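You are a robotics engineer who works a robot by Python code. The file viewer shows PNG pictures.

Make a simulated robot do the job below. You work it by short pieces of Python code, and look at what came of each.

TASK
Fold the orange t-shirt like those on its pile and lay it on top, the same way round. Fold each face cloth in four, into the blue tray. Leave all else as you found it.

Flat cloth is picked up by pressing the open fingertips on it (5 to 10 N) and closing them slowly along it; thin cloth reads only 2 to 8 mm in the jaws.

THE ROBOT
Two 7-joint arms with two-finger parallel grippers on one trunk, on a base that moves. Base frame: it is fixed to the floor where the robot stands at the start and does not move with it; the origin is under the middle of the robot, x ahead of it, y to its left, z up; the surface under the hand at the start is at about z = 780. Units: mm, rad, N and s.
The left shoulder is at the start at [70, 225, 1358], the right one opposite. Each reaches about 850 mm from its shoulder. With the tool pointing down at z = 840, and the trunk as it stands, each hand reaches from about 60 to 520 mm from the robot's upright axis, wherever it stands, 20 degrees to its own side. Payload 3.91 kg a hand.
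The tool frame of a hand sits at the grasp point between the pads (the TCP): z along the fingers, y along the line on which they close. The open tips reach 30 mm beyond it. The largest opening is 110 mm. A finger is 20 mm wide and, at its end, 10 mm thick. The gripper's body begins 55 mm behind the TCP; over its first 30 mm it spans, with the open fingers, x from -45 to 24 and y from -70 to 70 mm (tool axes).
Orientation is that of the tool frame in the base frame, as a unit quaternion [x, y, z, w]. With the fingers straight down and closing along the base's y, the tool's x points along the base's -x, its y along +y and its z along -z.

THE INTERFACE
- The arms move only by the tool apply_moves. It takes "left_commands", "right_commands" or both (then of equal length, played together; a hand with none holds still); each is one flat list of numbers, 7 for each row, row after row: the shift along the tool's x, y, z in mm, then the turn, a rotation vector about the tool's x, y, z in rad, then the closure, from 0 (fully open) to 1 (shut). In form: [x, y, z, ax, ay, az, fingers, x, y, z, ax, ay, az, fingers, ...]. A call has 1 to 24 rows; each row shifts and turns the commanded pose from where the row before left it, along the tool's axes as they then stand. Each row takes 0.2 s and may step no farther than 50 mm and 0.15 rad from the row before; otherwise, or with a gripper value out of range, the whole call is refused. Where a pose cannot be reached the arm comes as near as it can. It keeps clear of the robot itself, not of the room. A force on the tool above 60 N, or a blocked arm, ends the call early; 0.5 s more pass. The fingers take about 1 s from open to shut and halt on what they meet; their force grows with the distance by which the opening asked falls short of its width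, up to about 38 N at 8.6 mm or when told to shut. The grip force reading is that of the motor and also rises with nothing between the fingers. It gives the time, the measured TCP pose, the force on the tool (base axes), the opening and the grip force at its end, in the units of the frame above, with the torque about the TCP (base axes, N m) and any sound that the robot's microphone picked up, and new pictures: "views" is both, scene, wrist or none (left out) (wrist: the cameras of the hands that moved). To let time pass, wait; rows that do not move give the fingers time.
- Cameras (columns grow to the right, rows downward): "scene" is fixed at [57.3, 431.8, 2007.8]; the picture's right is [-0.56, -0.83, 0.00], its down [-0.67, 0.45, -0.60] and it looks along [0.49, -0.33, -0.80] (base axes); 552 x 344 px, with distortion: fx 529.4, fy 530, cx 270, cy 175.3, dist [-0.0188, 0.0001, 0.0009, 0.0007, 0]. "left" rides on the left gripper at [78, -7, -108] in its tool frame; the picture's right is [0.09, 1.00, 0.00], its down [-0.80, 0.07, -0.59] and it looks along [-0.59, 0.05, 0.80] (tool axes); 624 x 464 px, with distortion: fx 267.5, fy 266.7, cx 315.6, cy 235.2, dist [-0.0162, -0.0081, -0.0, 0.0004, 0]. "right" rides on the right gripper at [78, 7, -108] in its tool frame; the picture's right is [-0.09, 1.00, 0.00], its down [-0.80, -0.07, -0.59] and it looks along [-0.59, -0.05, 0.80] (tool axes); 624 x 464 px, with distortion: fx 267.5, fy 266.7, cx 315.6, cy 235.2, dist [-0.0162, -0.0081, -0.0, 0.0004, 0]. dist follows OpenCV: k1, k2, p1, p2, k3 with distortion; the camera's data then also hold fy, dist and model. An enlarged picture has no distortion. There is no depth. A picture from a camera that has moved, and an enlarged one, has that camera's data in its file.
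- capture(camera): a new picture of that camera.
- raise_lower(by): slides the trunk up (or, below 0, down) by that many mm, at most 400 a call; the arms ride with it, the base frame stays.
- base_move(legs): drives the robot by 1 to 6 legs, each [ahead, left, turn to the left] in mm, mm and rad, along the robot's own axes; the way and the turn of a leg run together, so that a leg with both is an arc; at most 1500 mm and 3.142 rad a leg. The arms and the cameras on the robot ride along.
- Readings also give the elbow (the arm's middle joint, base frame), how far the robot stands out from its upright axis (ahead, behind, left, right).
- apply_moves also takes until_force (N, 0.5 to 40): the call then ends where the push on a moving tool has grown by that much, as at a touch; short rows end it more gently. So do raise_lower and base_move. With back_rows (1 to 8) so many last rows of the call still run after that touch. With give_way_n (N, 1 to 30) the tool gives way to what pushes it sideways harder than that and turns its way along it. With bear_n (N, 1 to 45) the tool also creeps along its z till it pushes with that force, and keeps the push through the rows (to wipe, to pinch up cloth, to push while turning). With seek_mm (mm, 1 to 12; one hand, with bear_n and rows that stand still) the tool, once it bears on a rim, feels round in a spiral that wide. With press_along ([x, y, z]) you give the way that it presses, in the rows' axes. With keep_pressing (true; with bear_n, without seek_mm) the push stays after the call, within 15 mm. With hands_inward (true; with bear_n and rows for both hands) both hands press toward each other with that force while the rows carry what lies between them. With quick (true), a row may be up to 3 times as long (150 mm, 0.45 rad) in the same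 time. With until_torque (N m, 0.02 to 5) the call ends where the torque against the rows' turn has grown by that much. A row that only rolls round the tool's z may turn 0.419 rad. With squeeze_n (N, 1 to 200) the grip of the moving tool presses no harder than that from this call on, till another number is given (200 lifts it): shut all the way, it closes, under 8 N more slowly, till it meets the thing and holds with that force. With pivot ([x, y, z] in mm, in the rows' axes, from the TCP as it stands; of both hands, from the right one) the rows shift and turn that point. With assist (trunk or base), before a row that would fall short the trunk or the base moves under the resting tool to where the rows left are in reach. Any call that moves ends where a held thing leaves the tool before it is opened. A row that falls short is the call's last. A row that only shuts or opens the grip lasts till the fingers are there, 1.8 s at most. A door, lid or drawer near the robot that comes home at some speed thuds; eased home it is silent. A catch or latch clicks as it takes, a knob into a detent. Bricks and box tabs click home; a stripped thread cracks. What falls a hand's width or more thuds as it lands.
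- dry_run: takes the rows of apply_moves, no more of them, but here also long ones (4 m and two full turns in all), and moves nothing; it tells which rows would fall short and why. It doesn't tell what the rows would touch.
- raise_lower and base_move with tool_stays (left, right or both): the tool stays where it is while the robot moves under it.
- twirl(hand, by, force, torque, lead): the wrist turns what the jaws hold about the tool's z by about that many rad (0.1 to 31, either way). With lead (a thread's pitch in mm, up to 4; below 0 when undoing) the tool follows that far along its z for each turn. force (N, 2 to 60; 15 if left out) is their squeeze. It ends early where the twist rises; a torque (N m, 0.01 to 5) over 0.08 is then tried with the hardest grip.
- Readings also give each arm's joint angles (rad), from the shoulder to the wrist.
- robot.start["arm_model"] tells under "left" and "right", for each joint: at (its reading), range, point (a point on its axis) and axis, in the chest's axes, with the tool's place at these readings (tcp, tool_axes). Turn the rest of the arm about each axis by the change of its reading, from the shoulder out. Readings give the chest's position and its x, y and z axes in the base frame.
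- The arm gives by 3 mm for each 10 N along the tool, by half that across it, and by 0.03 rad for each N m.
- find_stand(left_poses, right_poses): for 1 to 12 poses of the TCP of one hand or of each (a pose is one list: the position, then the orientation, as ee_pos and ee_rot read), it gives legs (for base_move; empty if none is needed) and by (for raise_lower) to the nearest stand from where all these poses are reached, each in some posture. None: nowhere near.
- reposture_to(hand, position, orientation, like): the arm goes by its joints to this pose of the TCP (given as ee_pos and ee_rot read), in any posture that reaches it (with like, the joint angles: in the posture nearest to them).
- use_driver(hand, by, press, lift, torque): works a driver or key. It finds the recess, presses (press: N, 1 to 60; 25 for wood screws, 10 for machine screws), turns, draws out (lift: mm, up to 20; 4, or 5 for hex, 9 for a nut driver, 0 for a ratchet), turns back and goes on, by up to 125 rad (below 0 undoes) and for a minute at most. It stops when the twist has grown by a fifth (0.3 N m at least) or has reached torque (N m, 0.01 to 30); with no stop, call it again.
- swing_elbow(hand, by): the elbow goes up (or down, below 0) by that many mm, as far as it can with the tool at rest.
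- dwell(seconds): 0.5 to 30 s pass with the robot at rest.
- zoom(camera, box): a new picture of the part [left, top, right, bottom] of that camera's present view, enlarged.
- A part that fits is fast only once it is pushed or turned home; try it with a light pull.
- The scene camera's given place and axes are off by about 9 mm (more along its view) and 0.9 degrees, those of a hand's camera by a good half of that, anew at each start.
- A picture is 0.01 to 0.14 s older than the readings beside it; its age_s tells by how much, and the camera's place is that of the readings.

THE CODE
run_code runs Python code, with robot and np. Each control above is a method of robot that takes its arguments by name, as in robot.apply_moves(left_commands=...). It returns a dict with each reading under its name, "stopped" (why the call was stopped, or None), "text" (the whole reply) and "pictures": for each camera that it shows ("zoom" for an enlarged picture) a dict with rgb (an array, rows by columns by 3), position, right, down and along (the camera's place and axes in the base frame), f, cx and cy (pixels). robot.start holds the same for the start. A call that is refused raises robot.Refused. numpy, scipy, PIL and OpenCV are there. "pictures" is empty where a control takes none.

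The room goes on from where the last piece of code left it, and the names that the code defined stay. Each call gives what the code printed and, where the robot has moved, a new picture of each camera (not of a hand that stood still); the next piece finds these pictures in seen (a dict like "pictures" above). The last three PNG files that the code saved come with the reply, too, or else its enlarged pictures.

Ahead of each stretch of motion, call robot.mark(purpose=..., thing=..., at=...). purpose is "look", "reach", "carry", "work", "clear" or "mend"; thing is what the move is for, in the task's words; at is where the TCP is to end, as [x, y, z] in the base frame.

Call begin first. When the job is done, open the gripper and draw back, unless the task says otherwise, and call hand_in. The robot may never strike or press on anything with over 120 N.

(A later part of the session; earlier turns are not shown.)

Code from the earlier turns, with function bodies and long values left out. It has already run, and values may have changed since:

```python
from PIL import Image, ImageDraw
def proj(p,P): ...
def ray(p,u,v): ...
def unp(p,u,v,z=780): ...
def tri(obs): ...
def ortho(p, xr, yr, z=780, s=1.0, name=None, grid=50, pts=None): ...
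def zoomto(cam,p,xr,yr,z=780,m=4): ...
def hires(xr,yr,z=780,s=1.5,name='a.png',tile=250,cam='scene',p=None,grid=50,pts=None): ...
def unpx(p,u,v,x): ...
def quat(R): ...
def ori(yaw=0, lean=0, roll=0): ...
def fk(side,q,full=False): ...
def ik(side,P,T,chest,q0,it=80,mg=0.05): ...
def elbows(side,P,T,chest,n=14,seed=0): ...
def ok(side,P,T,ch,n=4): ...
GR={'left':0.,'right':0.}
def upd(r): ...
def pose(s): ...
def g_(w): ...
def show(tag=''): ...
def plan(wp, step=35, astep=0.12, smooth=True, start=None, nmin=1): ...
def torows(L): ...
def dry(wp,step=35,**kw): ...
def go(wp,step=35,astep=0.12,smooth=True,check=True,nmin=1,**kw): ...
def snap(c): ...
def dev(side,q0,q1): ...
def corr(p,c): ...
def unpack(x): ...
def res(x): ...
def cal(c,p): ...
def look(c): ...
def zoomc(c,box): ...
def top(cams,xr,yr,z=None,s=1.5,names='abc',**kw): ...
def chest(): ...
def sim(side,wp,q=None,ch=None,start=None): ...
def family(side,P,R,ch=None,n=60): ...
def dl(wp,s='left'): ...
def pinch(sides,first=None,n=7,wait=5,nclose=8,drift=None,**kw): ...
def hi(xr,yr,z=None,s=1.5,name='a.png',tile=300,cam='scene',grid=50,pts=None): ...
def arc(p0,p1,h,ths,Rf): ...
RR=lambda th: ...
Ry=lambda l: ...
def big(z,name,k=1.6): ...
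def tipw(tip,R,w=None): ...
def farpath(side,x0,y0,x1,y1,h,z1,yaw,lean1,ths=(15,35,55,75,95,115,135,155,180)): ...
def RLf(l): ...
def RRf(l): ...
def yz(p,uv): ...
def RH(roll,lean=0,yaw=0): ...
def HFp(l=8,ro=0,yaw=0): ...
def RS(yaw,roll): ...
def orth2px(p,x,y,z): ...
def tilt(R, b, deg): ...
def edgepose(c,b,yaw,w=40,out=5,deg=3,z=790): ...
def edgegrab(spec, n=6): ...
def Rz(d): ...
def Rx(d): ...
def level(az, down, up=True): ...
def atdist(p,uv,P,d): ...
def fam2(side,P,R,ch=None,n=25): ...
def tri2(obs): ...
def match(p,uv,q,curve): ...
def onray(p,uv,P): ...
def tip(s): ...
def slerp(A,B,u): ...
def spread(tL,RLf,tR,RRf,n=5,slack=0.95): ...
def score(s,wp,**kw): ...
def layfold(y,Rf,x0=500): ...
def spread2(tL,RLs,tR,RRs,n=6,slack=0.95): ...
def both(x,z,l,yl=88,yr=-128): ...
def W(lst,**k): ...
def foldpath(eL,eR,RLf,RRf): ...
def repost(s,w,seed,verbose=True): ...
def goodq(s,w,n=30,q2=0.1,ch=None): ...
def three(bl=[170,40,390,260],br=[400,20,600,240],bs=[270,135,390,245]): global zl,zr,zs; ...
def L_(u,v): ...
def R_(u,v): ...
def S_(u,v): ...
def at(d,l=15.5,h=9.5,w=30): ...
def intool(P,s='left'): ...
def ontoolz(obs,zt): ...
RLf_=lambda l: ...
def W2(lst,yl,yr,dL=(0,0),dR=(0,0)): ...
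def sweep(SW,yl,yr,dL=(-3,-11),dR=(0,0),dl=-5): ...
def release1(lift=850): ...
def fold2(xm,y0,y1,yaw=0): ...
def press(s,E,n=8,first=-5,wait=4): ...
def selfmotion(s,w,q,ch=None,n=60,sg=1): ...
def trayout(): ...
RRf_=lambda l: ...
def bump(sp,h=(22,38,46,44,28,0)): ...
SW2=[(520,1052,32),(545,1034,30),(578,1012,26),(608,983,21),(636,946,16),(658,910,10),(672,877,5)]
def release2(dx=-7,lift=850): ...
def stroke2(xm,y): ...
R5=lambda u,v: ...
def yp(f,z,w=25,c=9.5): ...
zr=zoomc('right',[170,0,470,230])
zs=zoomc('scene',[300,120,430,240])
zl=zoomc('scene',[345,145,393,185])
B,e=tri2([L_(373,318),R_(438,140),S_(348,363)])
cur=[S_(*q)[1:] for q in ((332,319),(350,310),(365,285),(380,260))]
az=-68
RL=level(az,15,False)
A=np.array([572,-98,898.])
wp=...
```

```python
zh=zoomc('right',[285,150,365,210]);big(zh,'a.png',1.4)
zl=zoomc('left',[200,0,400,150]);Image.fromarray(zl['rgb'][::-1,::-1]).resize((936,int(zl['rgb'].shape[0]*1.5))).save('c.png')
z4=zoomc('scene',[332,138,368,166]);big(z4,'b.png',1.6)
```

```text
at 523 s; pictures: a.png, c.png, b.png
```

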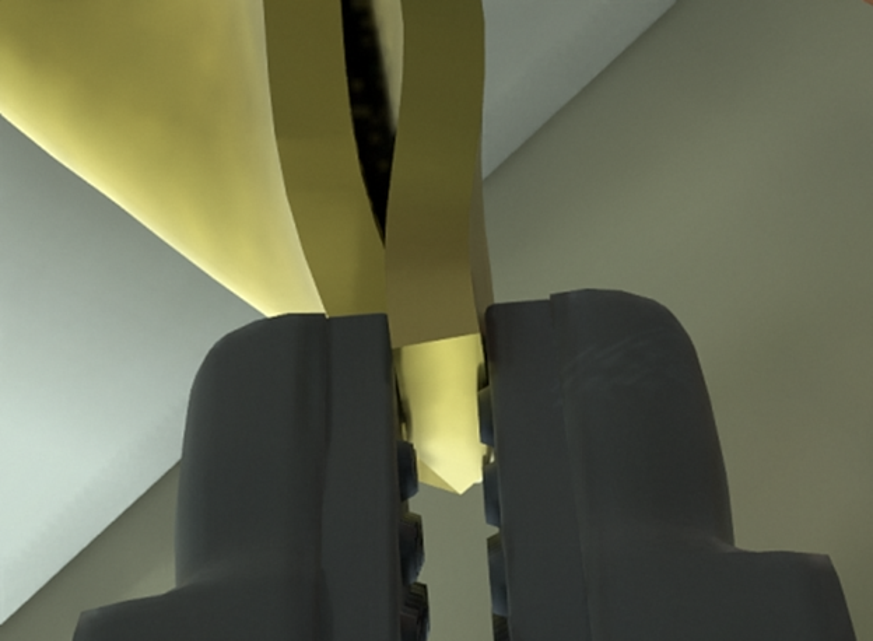

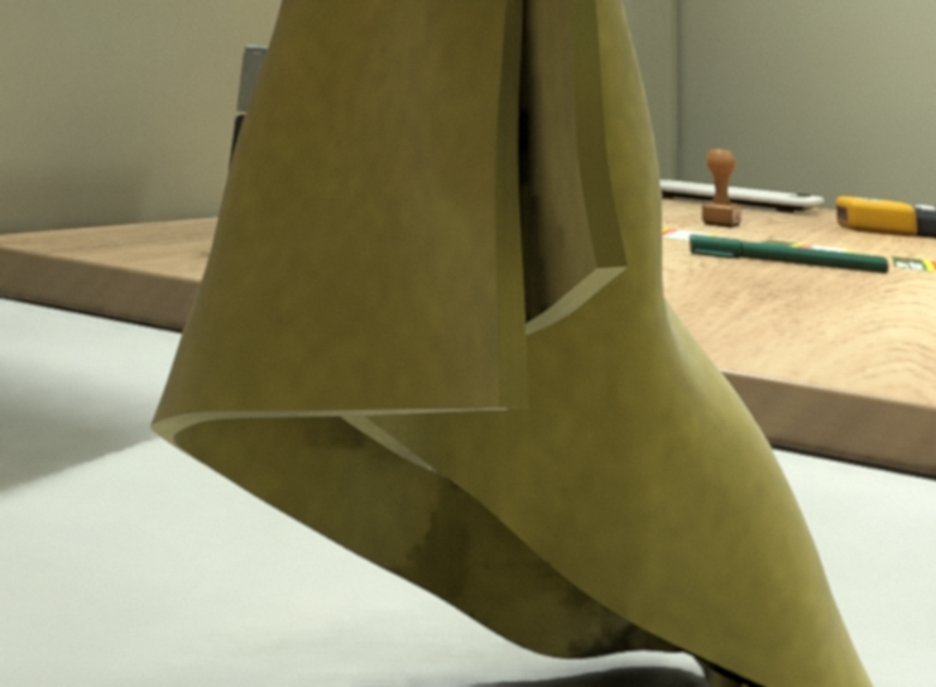

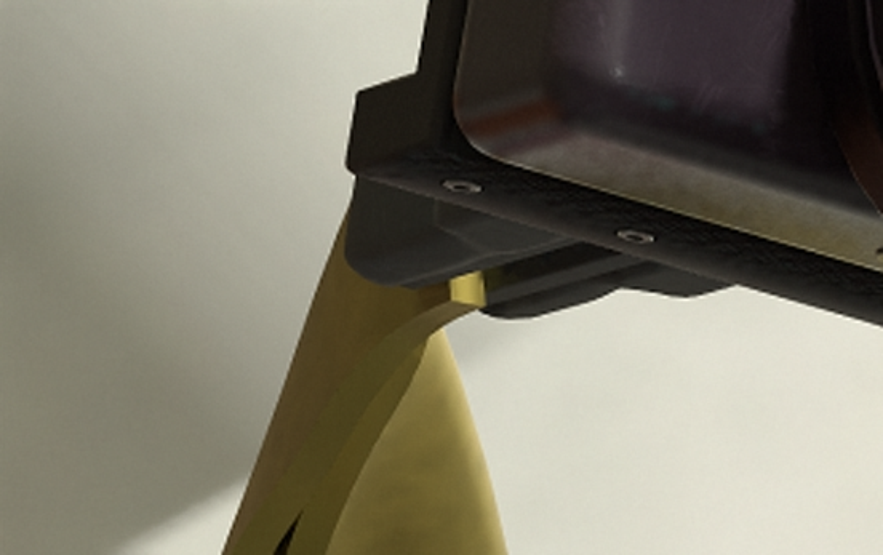

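```python
zs=zoomc('scene',[305,195,353,231]);big(zs,'b.png',1.6)
zs0=zoomc('scene',[300,175,372,235])
S0=lambda u,v:(zs0,u/1.6,v/1.6)
A,e=tri2([L_(513,408),S0(364,457)]);print('A',A,e,np.linalg.norm(A-tip('right')))
B,e=tri2([L_(610,268),S0(390,467)]);print('B',B,e,np.linalg.norm(B-tip('right')))
cur=[S0(*q)[1:] for q in ((358,455),(345,410),(325,370),(295,335),(280,295))]
for q in ((440,409),(340,411),(240,412),(160,422)): print('lowA',match(zl,L_(*q)[1:],zs0,cur))
cur=[S0(*q)[1:] for q in ((364,457),(378,400),(400,330),(410,260),(410,190))]
for q in ((512,330),(510,250),(510,150)): print('upA',match(zl,L_(*q)[1:],zs0,cur))
```

```text
A [ 559.  -100.8  845.2] [1.1, 0.5] 255.86450232327587
B [544.6 -96.1 864.2] [2.1, 1.0] 240.2201564235446
lowA (array([ 571.6, -105.6,  842.4]), 0.4)
lowA (array([ 590.7, -112.7,  838. ]), 0.5)
lowA (array([ 609.4, -115.5,  834.4]), 0.4)
lowA (array([ 624.7, -120.8,  829.2]), 14.8)
upA (array([ 560.8, -103.7,  854. ]), 0.30000000000000004)
upA (array([ 562.4, -106.1,  863.8]), 0.4)
upA (array([ 564.1, -109.6,  877.2]), 0.4)
at 523 s; pictures: b.png
```

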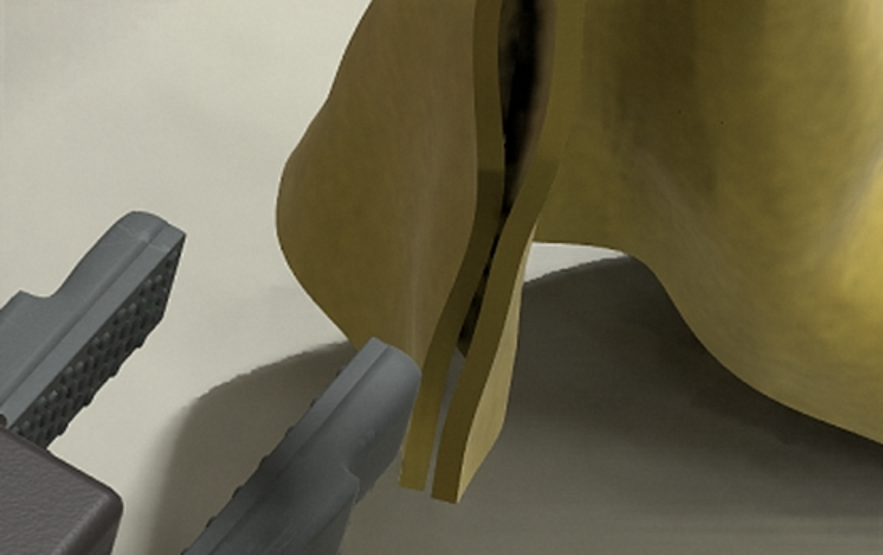

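```python
A=np.array([559,-101,887.]);az=-28;RL=level(az,15,False);fw=RL[:,2];lf=np.array([-np.sin(np.radians(az)),np.cos(np.radians(az)),0]);up=-RL[:,0]
wp={'right':[tipw([583,-150,1116],Ry(38)@ori(-40)),tipw([583,-150,1137],Ry(40)@ori(-40))],
    'left':[tipw([525,-55,908],level(-48,15,False),32),at(-48,l=0,h=2,w=32)]}
for s in wp: print(score(s,wp[s]))
r=go(wp,step=14,astep=.08);show()
```

```text
err 0 marg 0.23(j6) q2min 0.11 elbY -349..-340 end [0.21, 0.11, -0.47, 2.22, -0.68, -1.78, 1.83]
err 0 marg 0.67(j5) q2min 0.62 elbY 290..350 end [0.11, 0.62, -1.4, 1.66, 0.79, -0.09, 0.53]
 t 525.6 stop None base [98.1, -93.7, -0.003] chest [ 101.9  -91.6 1377.9]
   left [492.7 -65.4 909. ] z-axis [0.85, -0.45, -0.26] w 32.2 gf 0.0 F [-0.6, -1.7, -3.5] elb [202.0, 291.0, 1125.0] q [0.12, 0.62, -1.41, 1.67, 0.8, -0.1, 0.52]
   right [ 564.  -151.  1159.4] z-axis [0.64, -0.0, -0.77] w 3.4 gf 5.3 F [-2.8, -0.3, 1.4] elb [246.0, -342.0, 1089.0] q [0.2, 0.11, -0.47, 2.23, -0.66, -1.78, 1.82]
at 526 s; pictures: scene, right, left
```

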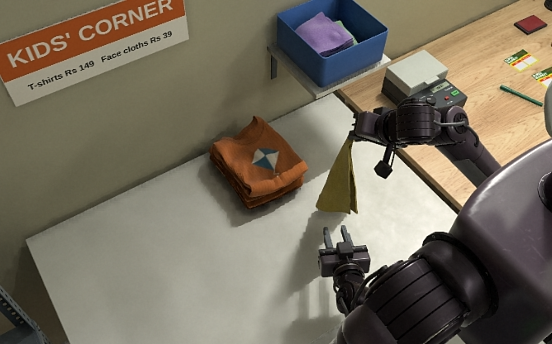

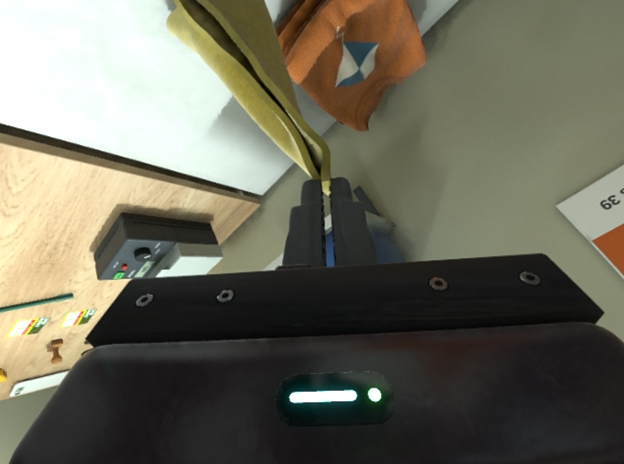

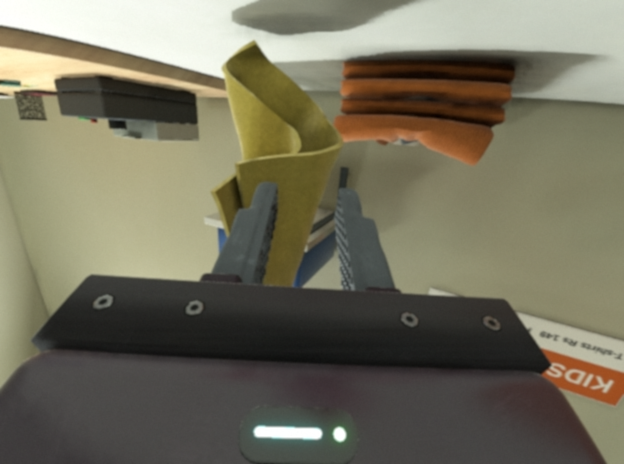

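```python
three(bl=[220,90,400,230],br=[160,0,400,180],bs=[305,190,359,230])
```

```text
at 527 s; pictures: c.png, a.png, b.png
```

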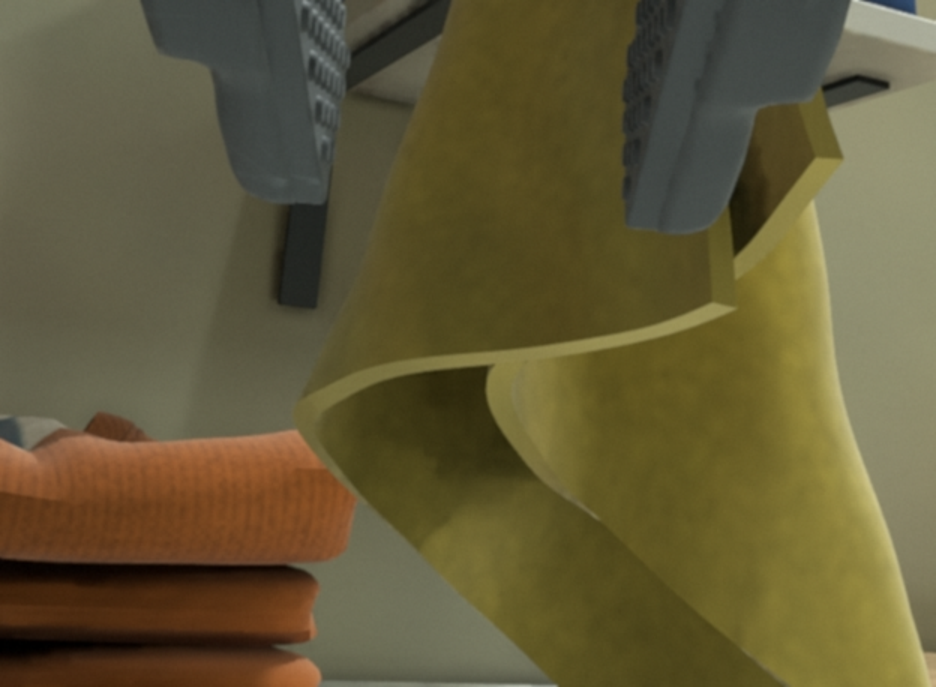

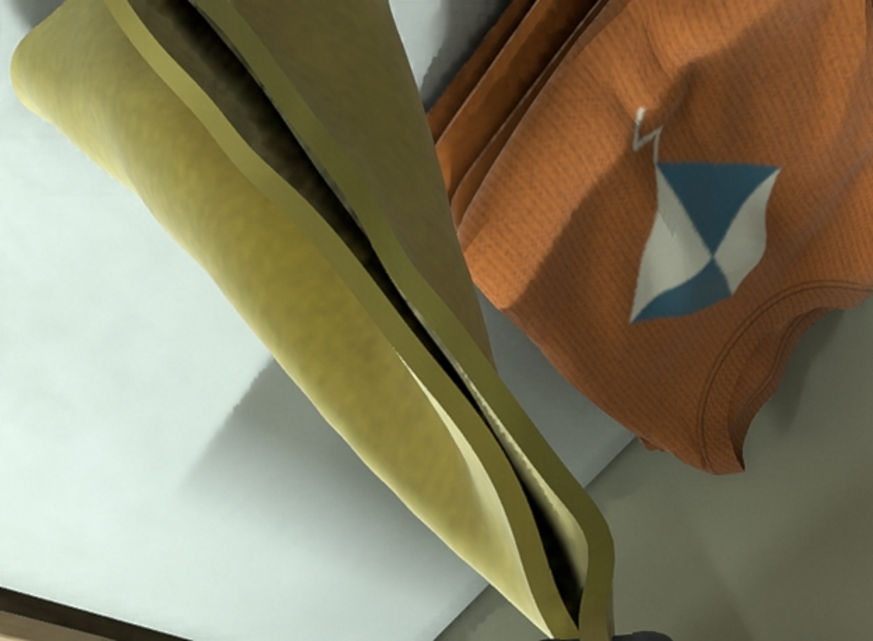

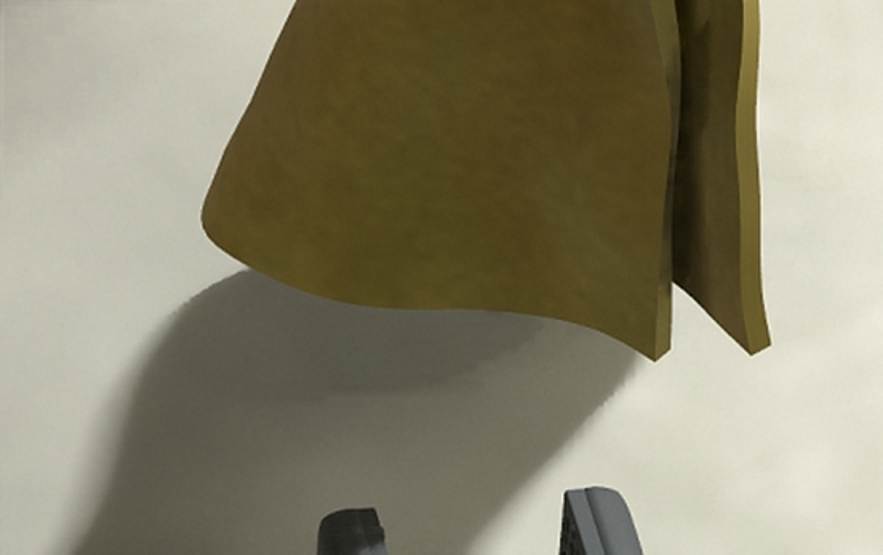

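```python
import inspect
print(SW2)
print(tip('left'),tip('right'))
```

```text
[(520, 1052, 32), (545, 1034, 30), (578, 1012, 26), (608, 983, 21), (636, 946, 16), (658, 910, 10), (672, 877, 5)]
[518.3 -78.8 901.1] [ 583.3 -151.  1136.4]
at 527 s; pictures: none, as the robot has not moved
```

```python
show()
three(bl=[130,20,430,300],br=[380,20,620,300],bs=[260,120,400,260])
print(zl['rgb'].shape,zr['rgb'].shape,zs['rgb'].shape)
```

```text
t 525.6 stop None base [98.1, -93.7, -0.003] chest [ 101.9  -91.6 1377.9]
   left [492.7 -65.4 909. ] z-axis [0.85, -0.45, -0.26] w 32.2 gf 0.0 F [-0.6, -1.7, -3.5] elb [202.0, 291.0, 1125.0] q [0.12, 0.62, -1.41, 1.67, 0.8, -0.1, 0.52]
   right [ 564.  -151.  1159.4] z-axis [0.64, -0.0, -0.77] w 3.4 gf 5.3 F [-2.8, -0.3, 1.4] elb [246.0, -342.0, 1089.0] q [0.2, 0.11, -0.47, 2.23, -0.66, -1.78, 1.82]
(458, 624, 3) (458, 624, 3) (347, 552, 3)
at 529 s; pictures: c.png, a.png, b.png
```

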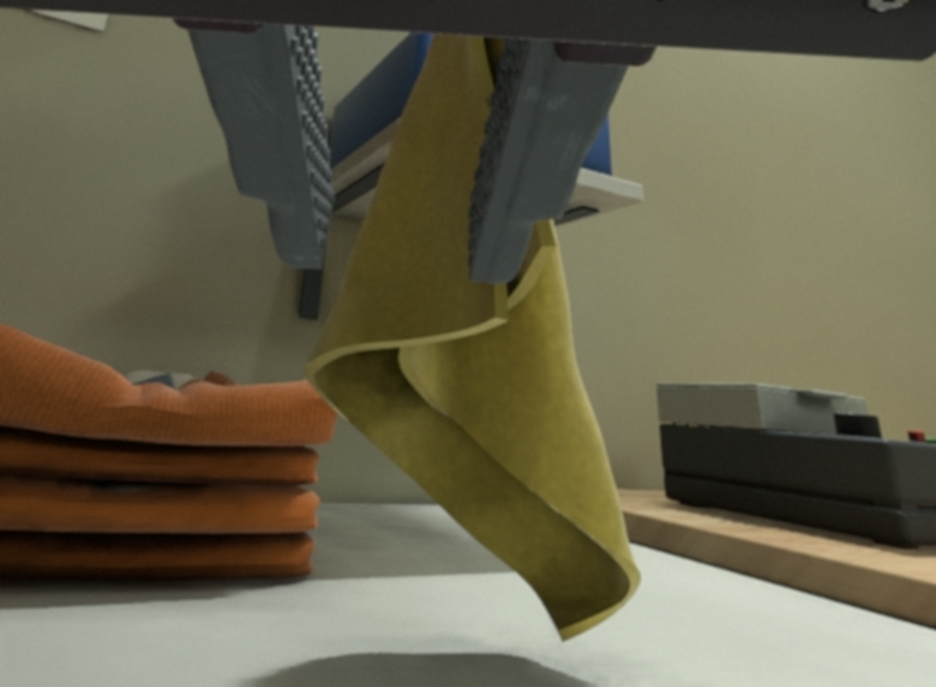

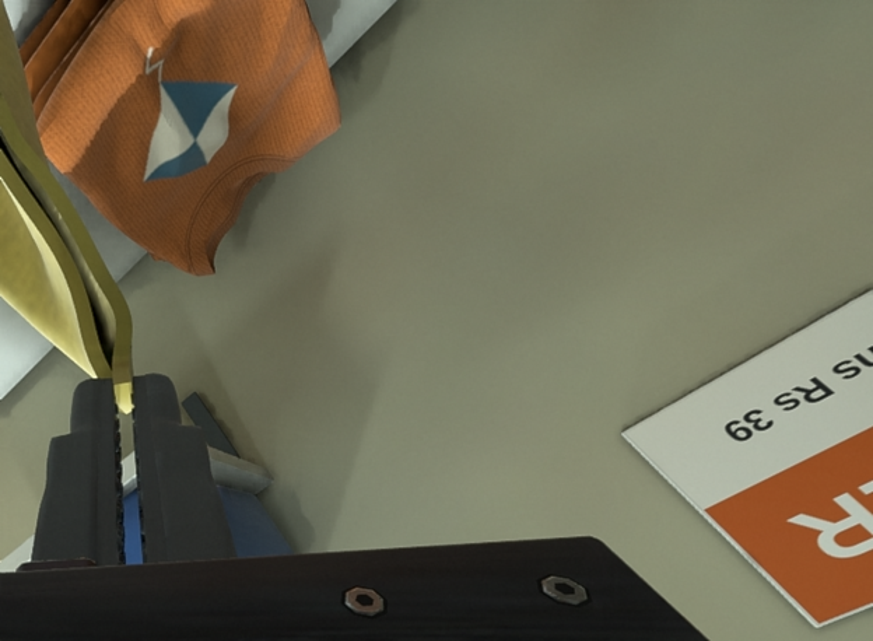

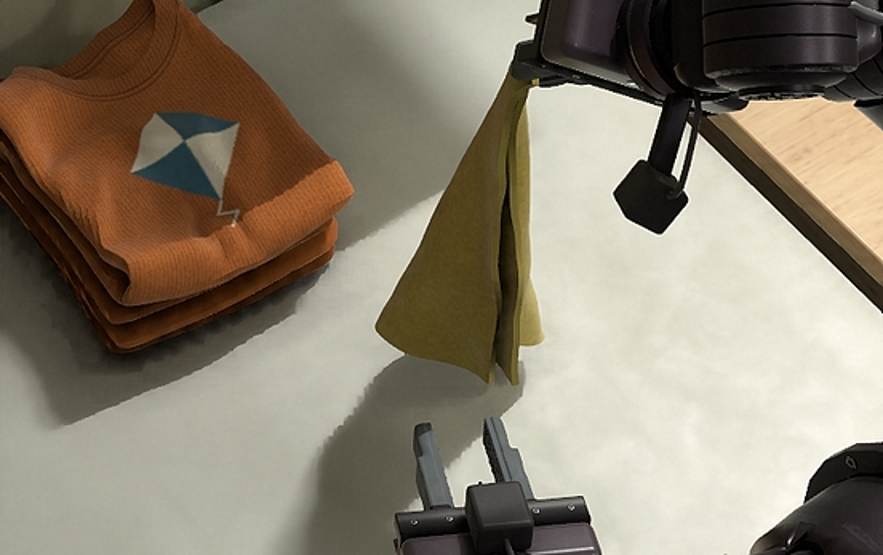

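```python
PA,e=tri2([L_(502,320),S_(490,383)]);print('A',PA,e,intool(PA))
PB,e=tri2([L_(549,246),S_(516,385)]);print('B',PB,e,intool(PB))
PC,e=tri2([L_(308,372),S_(377,327)]);print('C',PC,e,intool(PC))
three(bl=[200,80,340,220],br=[300,0,440,200],bs=[315,180,365,230])
```

```text
A [ 538.2 -124.9  887.9] [2.4, 1.0] [  2.3 -31.6  41.1]
B [ 520.1 -127.7  907. ] [3.4, 1.4] [-12.3 -42.4  21.8]
C [619.8 -98.  871.9] [3.0, 1.6] [  2.1  30.  103. ]
at 529 s; pictures: c.png, a.png, b.png
```

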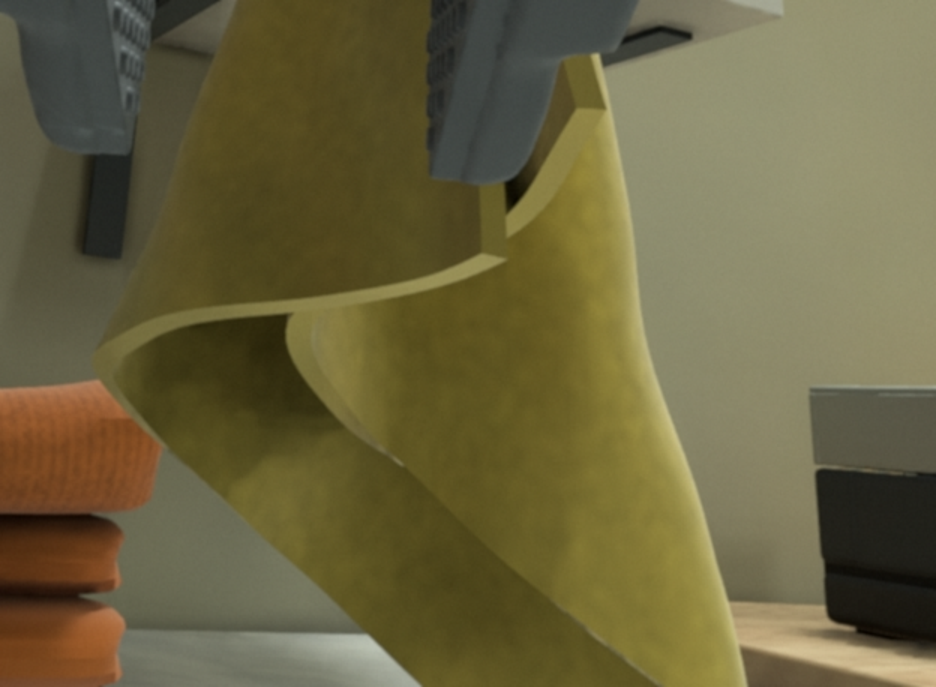

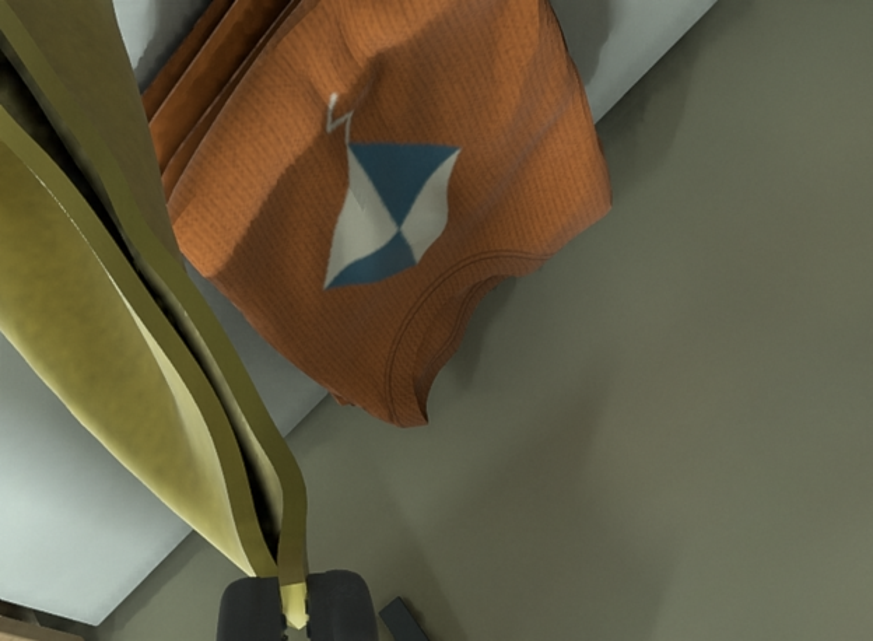

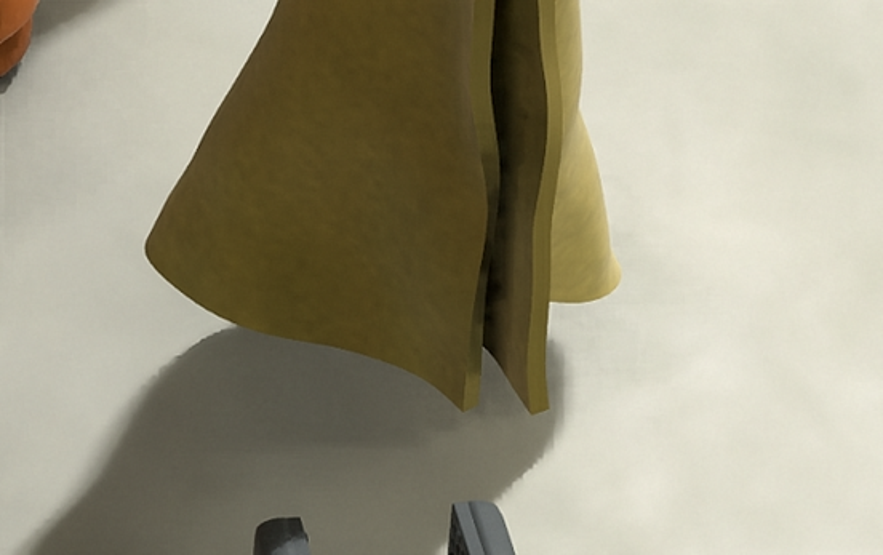

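```python
PA,e=tri2([L_(494,257),S_(468,410)]);print('A',PA,e,intool(PA))
PB,e=tri2([L_(591,108),S_(540,412)]);print('B',PB,e,intool(PB))
cur=[S_(*c)[1:] for c in [(465,410),(440,385),(400,363),(350,347),(300,338),(240,324),(190,296),(148,258)]]
for c in [(460,268),(420,282),(360,294),(300,303),(220,312),(150,325),(105,352)]:
    P,e=match(zl,L_(*c)[1:],zs,cur);print('Aedge',c,np.round(P,1),round(e,1))
cur=[S_(*c)[1:] for c in [(533,412),(515,385),(500,362),(485,347)]]
for c in [(575,135),(555,170),(535,200),(515,222)]:
    P,e=match(zl,L_(*c)[1:],zs,cur);print('Bedge',c,np.round(P,1),round(e,1))
print(np.linalg.norm(PA-tip('right')),np.linalg.norm(PB-tip('right')))
```

```text
A [ 537.5 -124.4  888. ] [5.6, 3.3] [  2.4 -31.5  40.3]
B [ 520.2 -127.8  907.1] [6.6, 3.8] [-12.4 -42.5  22. ]
Aedge (460, 268) [ 547.6 -124.3  887. ] 0.1
Aedge (420, 282) [ 555.5 -122.4  885.2] 0.6
Aedge (360, 294) [ 565.  -117.6  883.4] 0.8
Aedge (300, 303) [ 573.1 -111.7  881.8] 0.7
Aedge (220, 312) [ 584.9 -103.1  879.9] 0.3
Aedge (150, 325) [600.  -97.3 877.7] 0.7
Aedge (105, 352) [617.3 -96.5 873.6] 3.8
Bedge (575, 135) [ 528.1 -129.8  904.8] 0.3
Bedge (555, 170) [ 536.  -132.6  901.3] 0.1
Bedge (535, 200) [ 542.8 -134.3  897.9] 0.1
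Bedge (515, 222) [ 545.6 -134.5  895.1] 10.3
253.98745940283547 238.97739286108262
at 529 s; pictures: none, as the robot has not moved
```

```python
print(GR)
robot.mark(purpose='work',thing='yellow face cloth',at=[560,-153,1163])
t=tip('right')
wp={'right':[tipw(t+[0,-2,4],RRf_(34))]}
print(dry(wp,astep=.09))
go(wp,astep=.09)
robot.dwell(seconds=1.5)
show()
three(bl=[130,20,430,300],br=[200,0,480,220],bs=[270,135,390,245])
```

```text
{'left': 0.7090909090909091, 'right': 1.0}
every row is in reach
 t 531.2 stop None base [98.1, -93.7, -0.003] chest [ 101.8  -91.5 1377.5]
   left [492.7 -65.4 909.2] z-axis [0.85, -0.45, -0.27] w 32.2 gf 0.1 F [-0.7, -1.9, -3.6] elb [202.0, 292.0, 1125.0] q [0.12, 0.62, -1.41, 1.67, 0.8, -0.1, 0.52]
   right [ 566.2 -155.4 1165.4] z-axis [0.56, 0.1, -0.83] w 3.4 gf 5.4 F [-1.7, 1.2, 0.0] elb [228.0, -307.0, 1083.0] q [0.14, -0.01, -0.39, 2.24, -0.36, -1.79, 2.26]
at 533 s; pictures: scene, right, c.png, a.png, b.png
```

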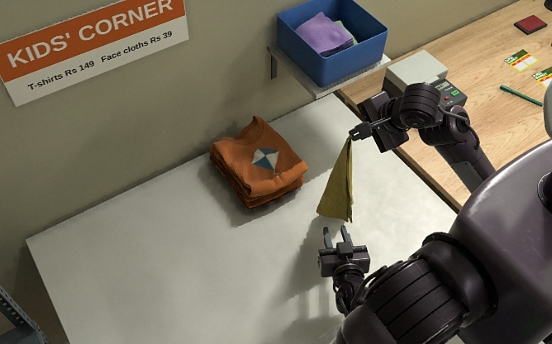

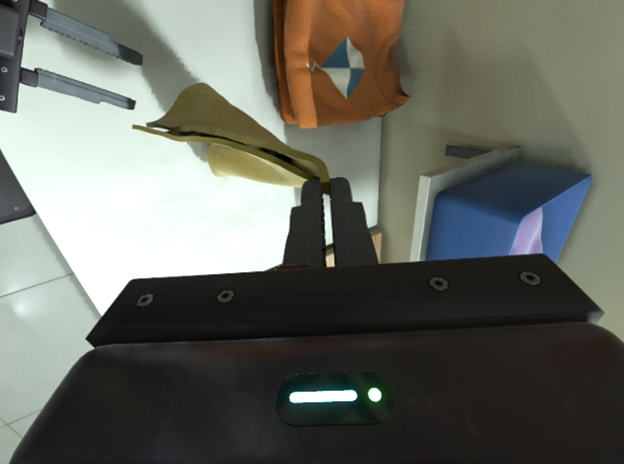

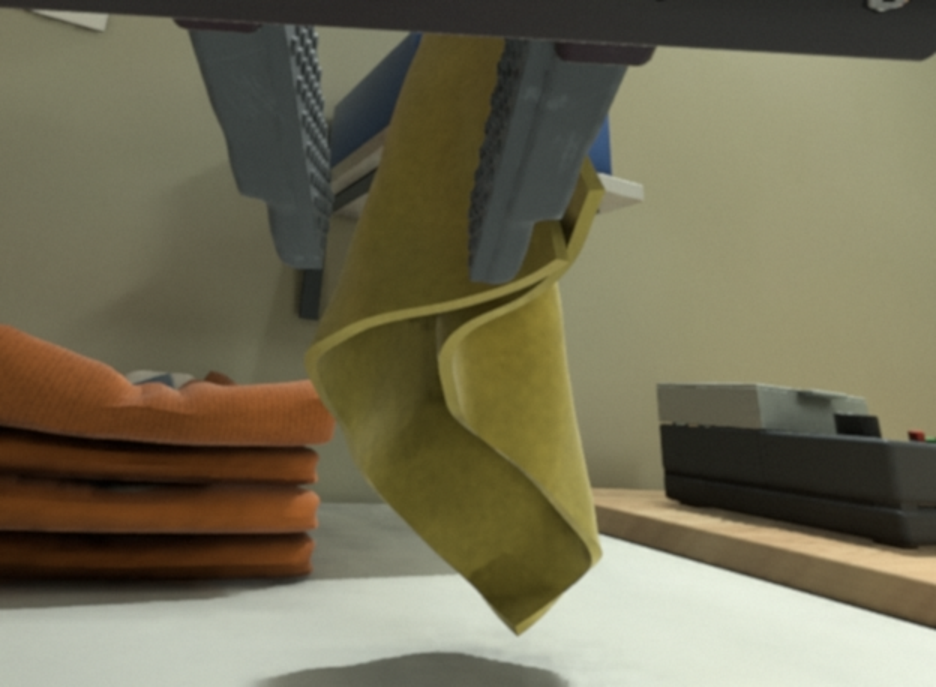

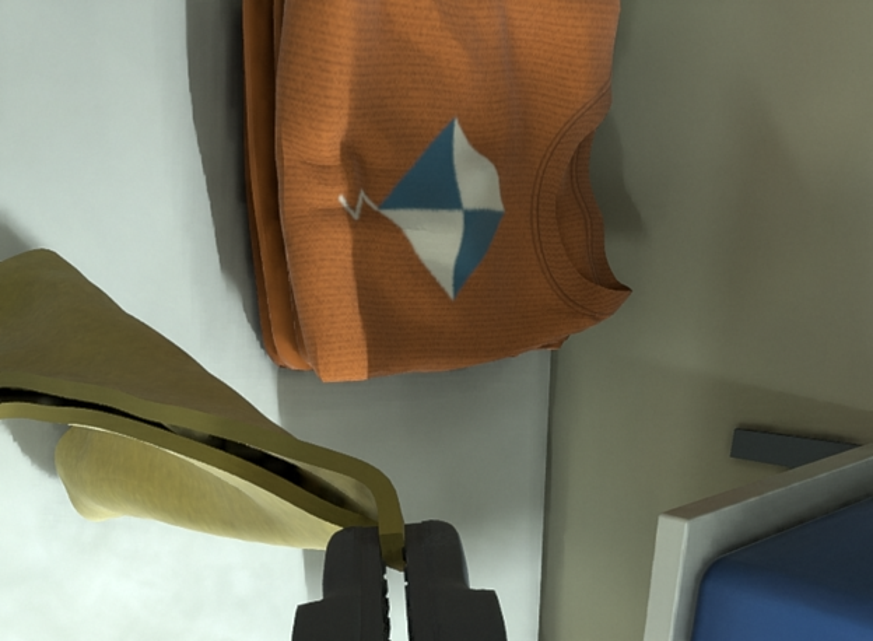

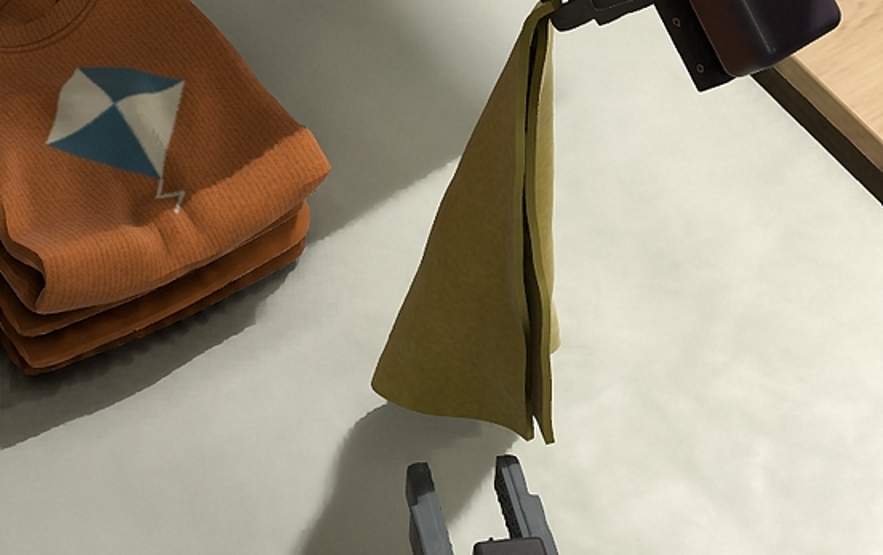

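```python
three(bl=[190,70,330,210],br=[90,60,230,170],bs=[315,190,365,235])
```

```text
at 533 s; pictures: c.png, a.png, b.png
```

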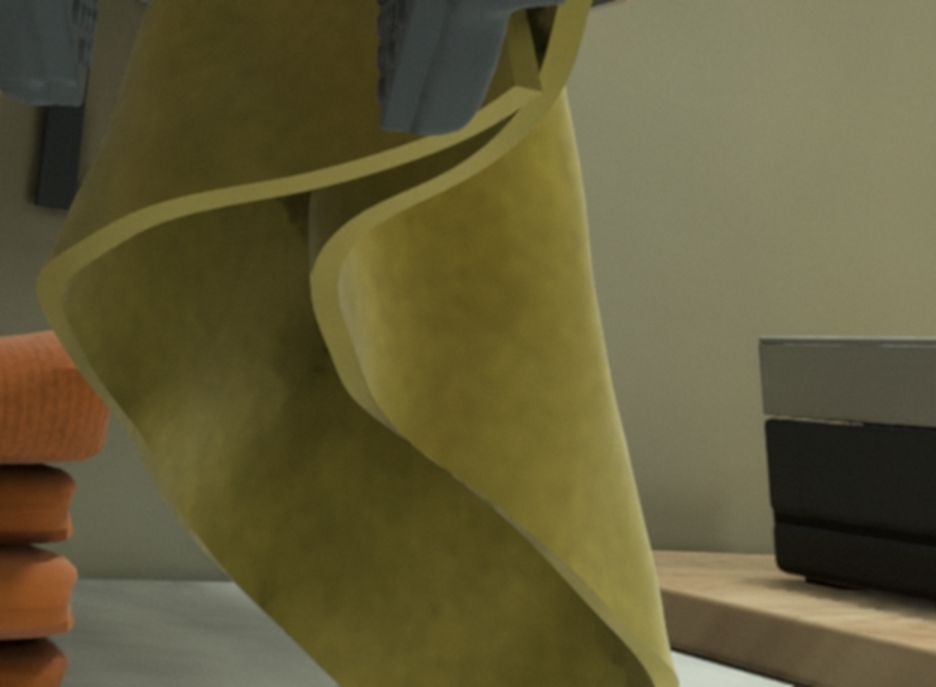

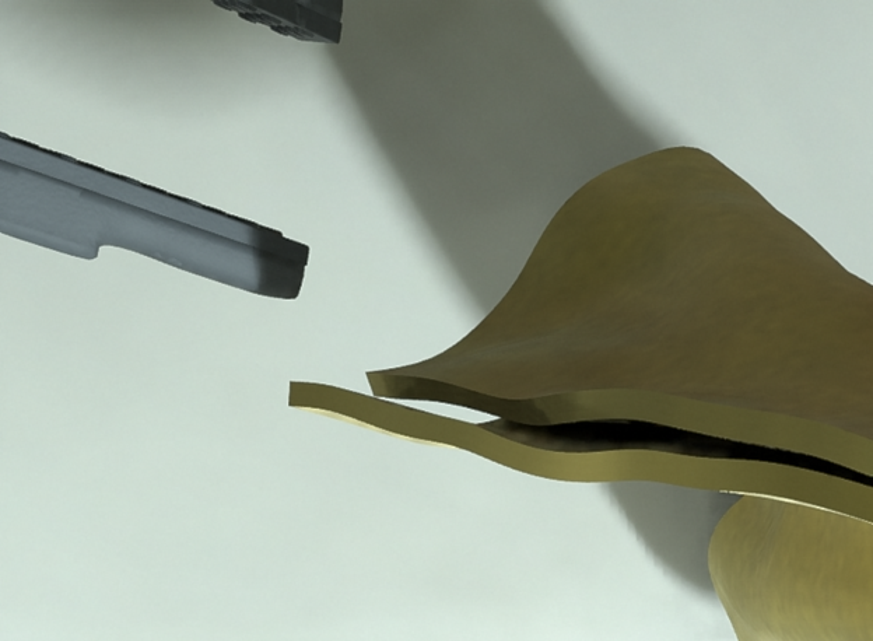

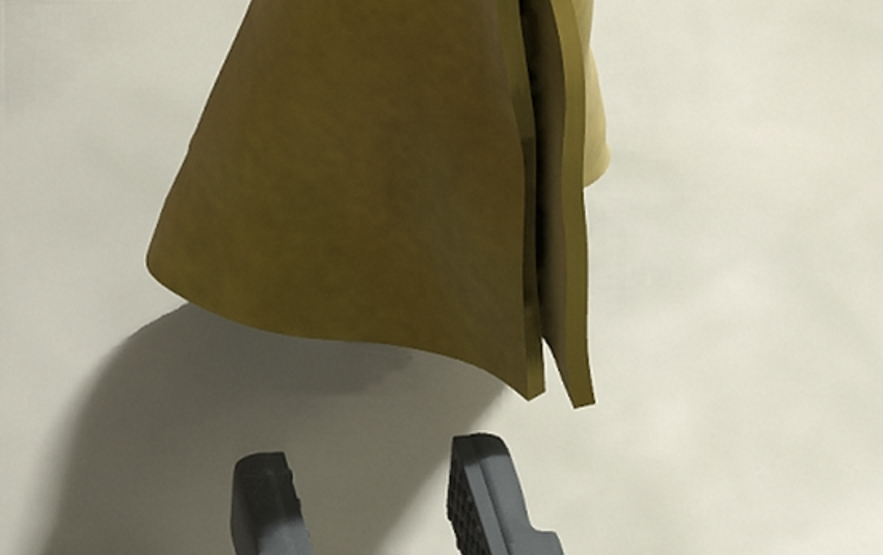

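```python
for nm,o in (('A ls',[L_(527,88),S_(536,397)]),('A lr',[L_(527,88),R_(370,384)]),('A rs',[R_(370,384),S_(536,397)]),('B rs',[R_(290,394),S_(585,406)]),('finger rs',[R_(300,272),S_(478,436)])):
    P,e=tri2(o);print(nm,np.round(P,1),e,intool(P))
cur=[S_(*c)[1:] for c in [(530,400),(500,375),(460,357),(400,345),(330,338),(260,330),(190,302),(148,268)]]
for c in [(490,112),(440,142),(380,163),(300,184),(220,198),(140,220),(60,270)]:
    P,e=match(zl,L_(*c)[1:],zs,cur);print('Aedge',c,np.round(P,1),round(e,1),intool(P))
cur=[S_(*c)[1:] for c in [(578,406),(565,378),(553,350),(543,335),(520,310),(490,290)]]
for c in [(570,20),(555,70),(530,118),(500,145)]:
    P,e=match(zl,L_(*c)[1:],zs,cur);print('Bedge',c,np.round(P,1),round(e,1),intool(P))
Image.fromarray(zl['rgb']).save('tmp.png')
z2=zoomc('left',[170,130,290,250]);Image.fromarray(z2['rgb'][::-1,::-1]).resize((936,int(z2['rgb'].shape[0]*1.5))).save('c.png')
```

```text
A ls [ 513.2 -119.3  900.6] [7.0, 4.2] [ -3.3 -38.1  14.1]
A lr [ 514.  -117.6  900.3] [3.1, 2.2] [ -3.  -36.2  14. ]
A rs [ 513.  -118.1  902.6] [6.7, 5.8] [ -5.1 -37.2  12.7]
B rs [ 499.5 -117.   918.3] [7.2, 6.0] [-16.8 -42.4  -3.4]
finger rs [508.3 -98.  912.7] [7.5, 6.2] [-11.1 -21.5  -2.9]
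Aedge (490, 112) [ 521.8 -118.5  898.5] 0.2 [ -3.2 -33.4  21.5]
Aedge (440, 142) [ 530.1 -116.6  895.2] 0.1 [ -1.7 -27.8  28.7]
Aedge (380, 163) [ 537.8 -112.   892.5] 0.2 [ -0.4 -20.2  33.9]
Aedge (300, 184) [ 547.3 -104.7  889.5] 0.4 [ 1.2 -9.3 39.5]
Aedge (220, 198) [556.2 -96.7 887.2] 0.4 [ 2.3  1.9 44.1]
Aedge (140, 220) [568.  -89.4 884. ] 0.4 [ 3.6 13.9 51.7]
Aedge (60, 270) [589.9 -85.7 877.1] 0.2 [ 5.6 27.4 70.5]
Bedge (570, 20) [ 512.7 -124.5  910.3] 0.1 [-13.2 -42.9  13.3]
Bedge (555, 70) [ 520.1 -128.2  905.5] 0.1 [-10.8 -42.7  22.6]
Bedge (530, 118) [ 528.4 -130.8  900.5] 0.4 [ -8.2 -41.2  32.1]
Bedge (500, 145) [ 535.6 -131.1  897.6] 0.1 [ -7.1 -38.1  39.2]
at 533 s; pictures: tmp.png, c.png
```

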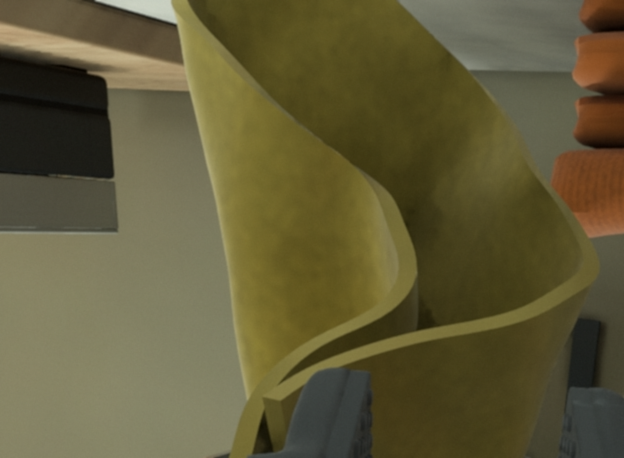

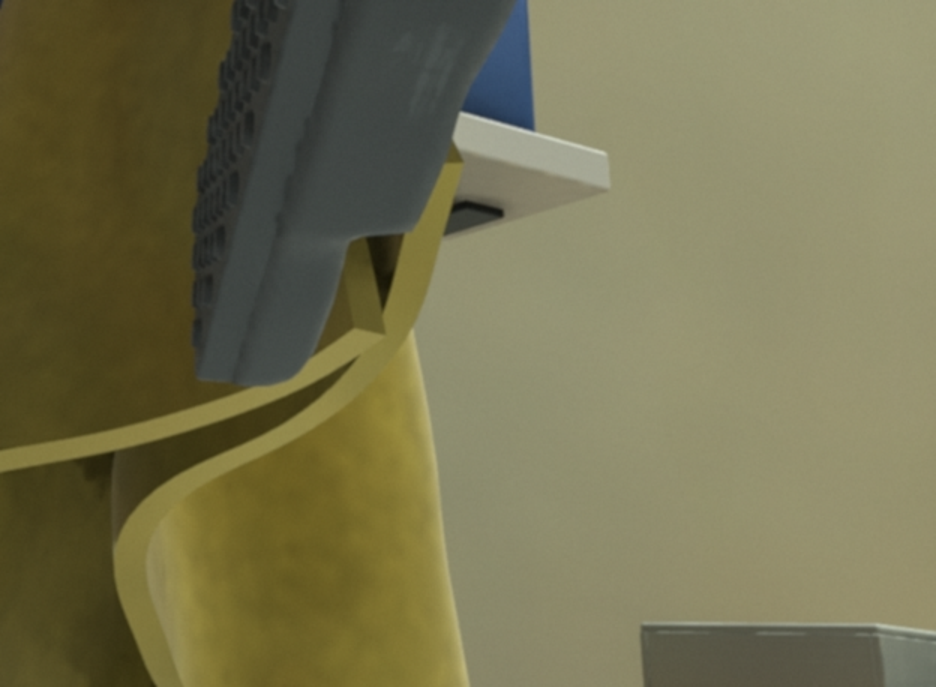

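```python
p,R=pose('left');t0=tip('left')
def rel(x,y,z,w=None): return tipw(t0+R@np.array([x,y,z],float),R,w)
robot.mark(purpose='reach',thing='yellow face cloth corner',at=list(rel(-17,-29,8)[0]))
go({'left':[rel(-13,-5,6),rel(-17,-14,8),rel(-17,-29,8)]},step=7)
show()
three(bl=[190,110,330,250],br=[80,60,220,170],bs=[315,190,365,235])
```

```text
t 535.2 stop None base [98.1, -93.7, -0.003] chest [ 101.8  -91.7 1377.5]
   left [489.5 -95.9 923.3] z-axis [0.85, -0.45, -0.27] w 32.2 gf 0.1 F [-0.6, -1.0, -3.5] elb [202.0, 275.0, 1115.0] q [0.11, 0.56, -1.41, 1.7, 0.81, -0.15, 0.45]
   right [ 566.3 -155.6 1165.4] z-axis [0.56, 0.1, -0.83] w 3.4 gf 5.4 F [-1.6, 1.1, 0.0] elb [228.0, -307.0, 1083.0] q [0.14, -0.01, -0.39, 2.24, -0.36, -1.79, 2.26]
at 536 s; pictures: scene, left, c.png, a.png, b.png
```

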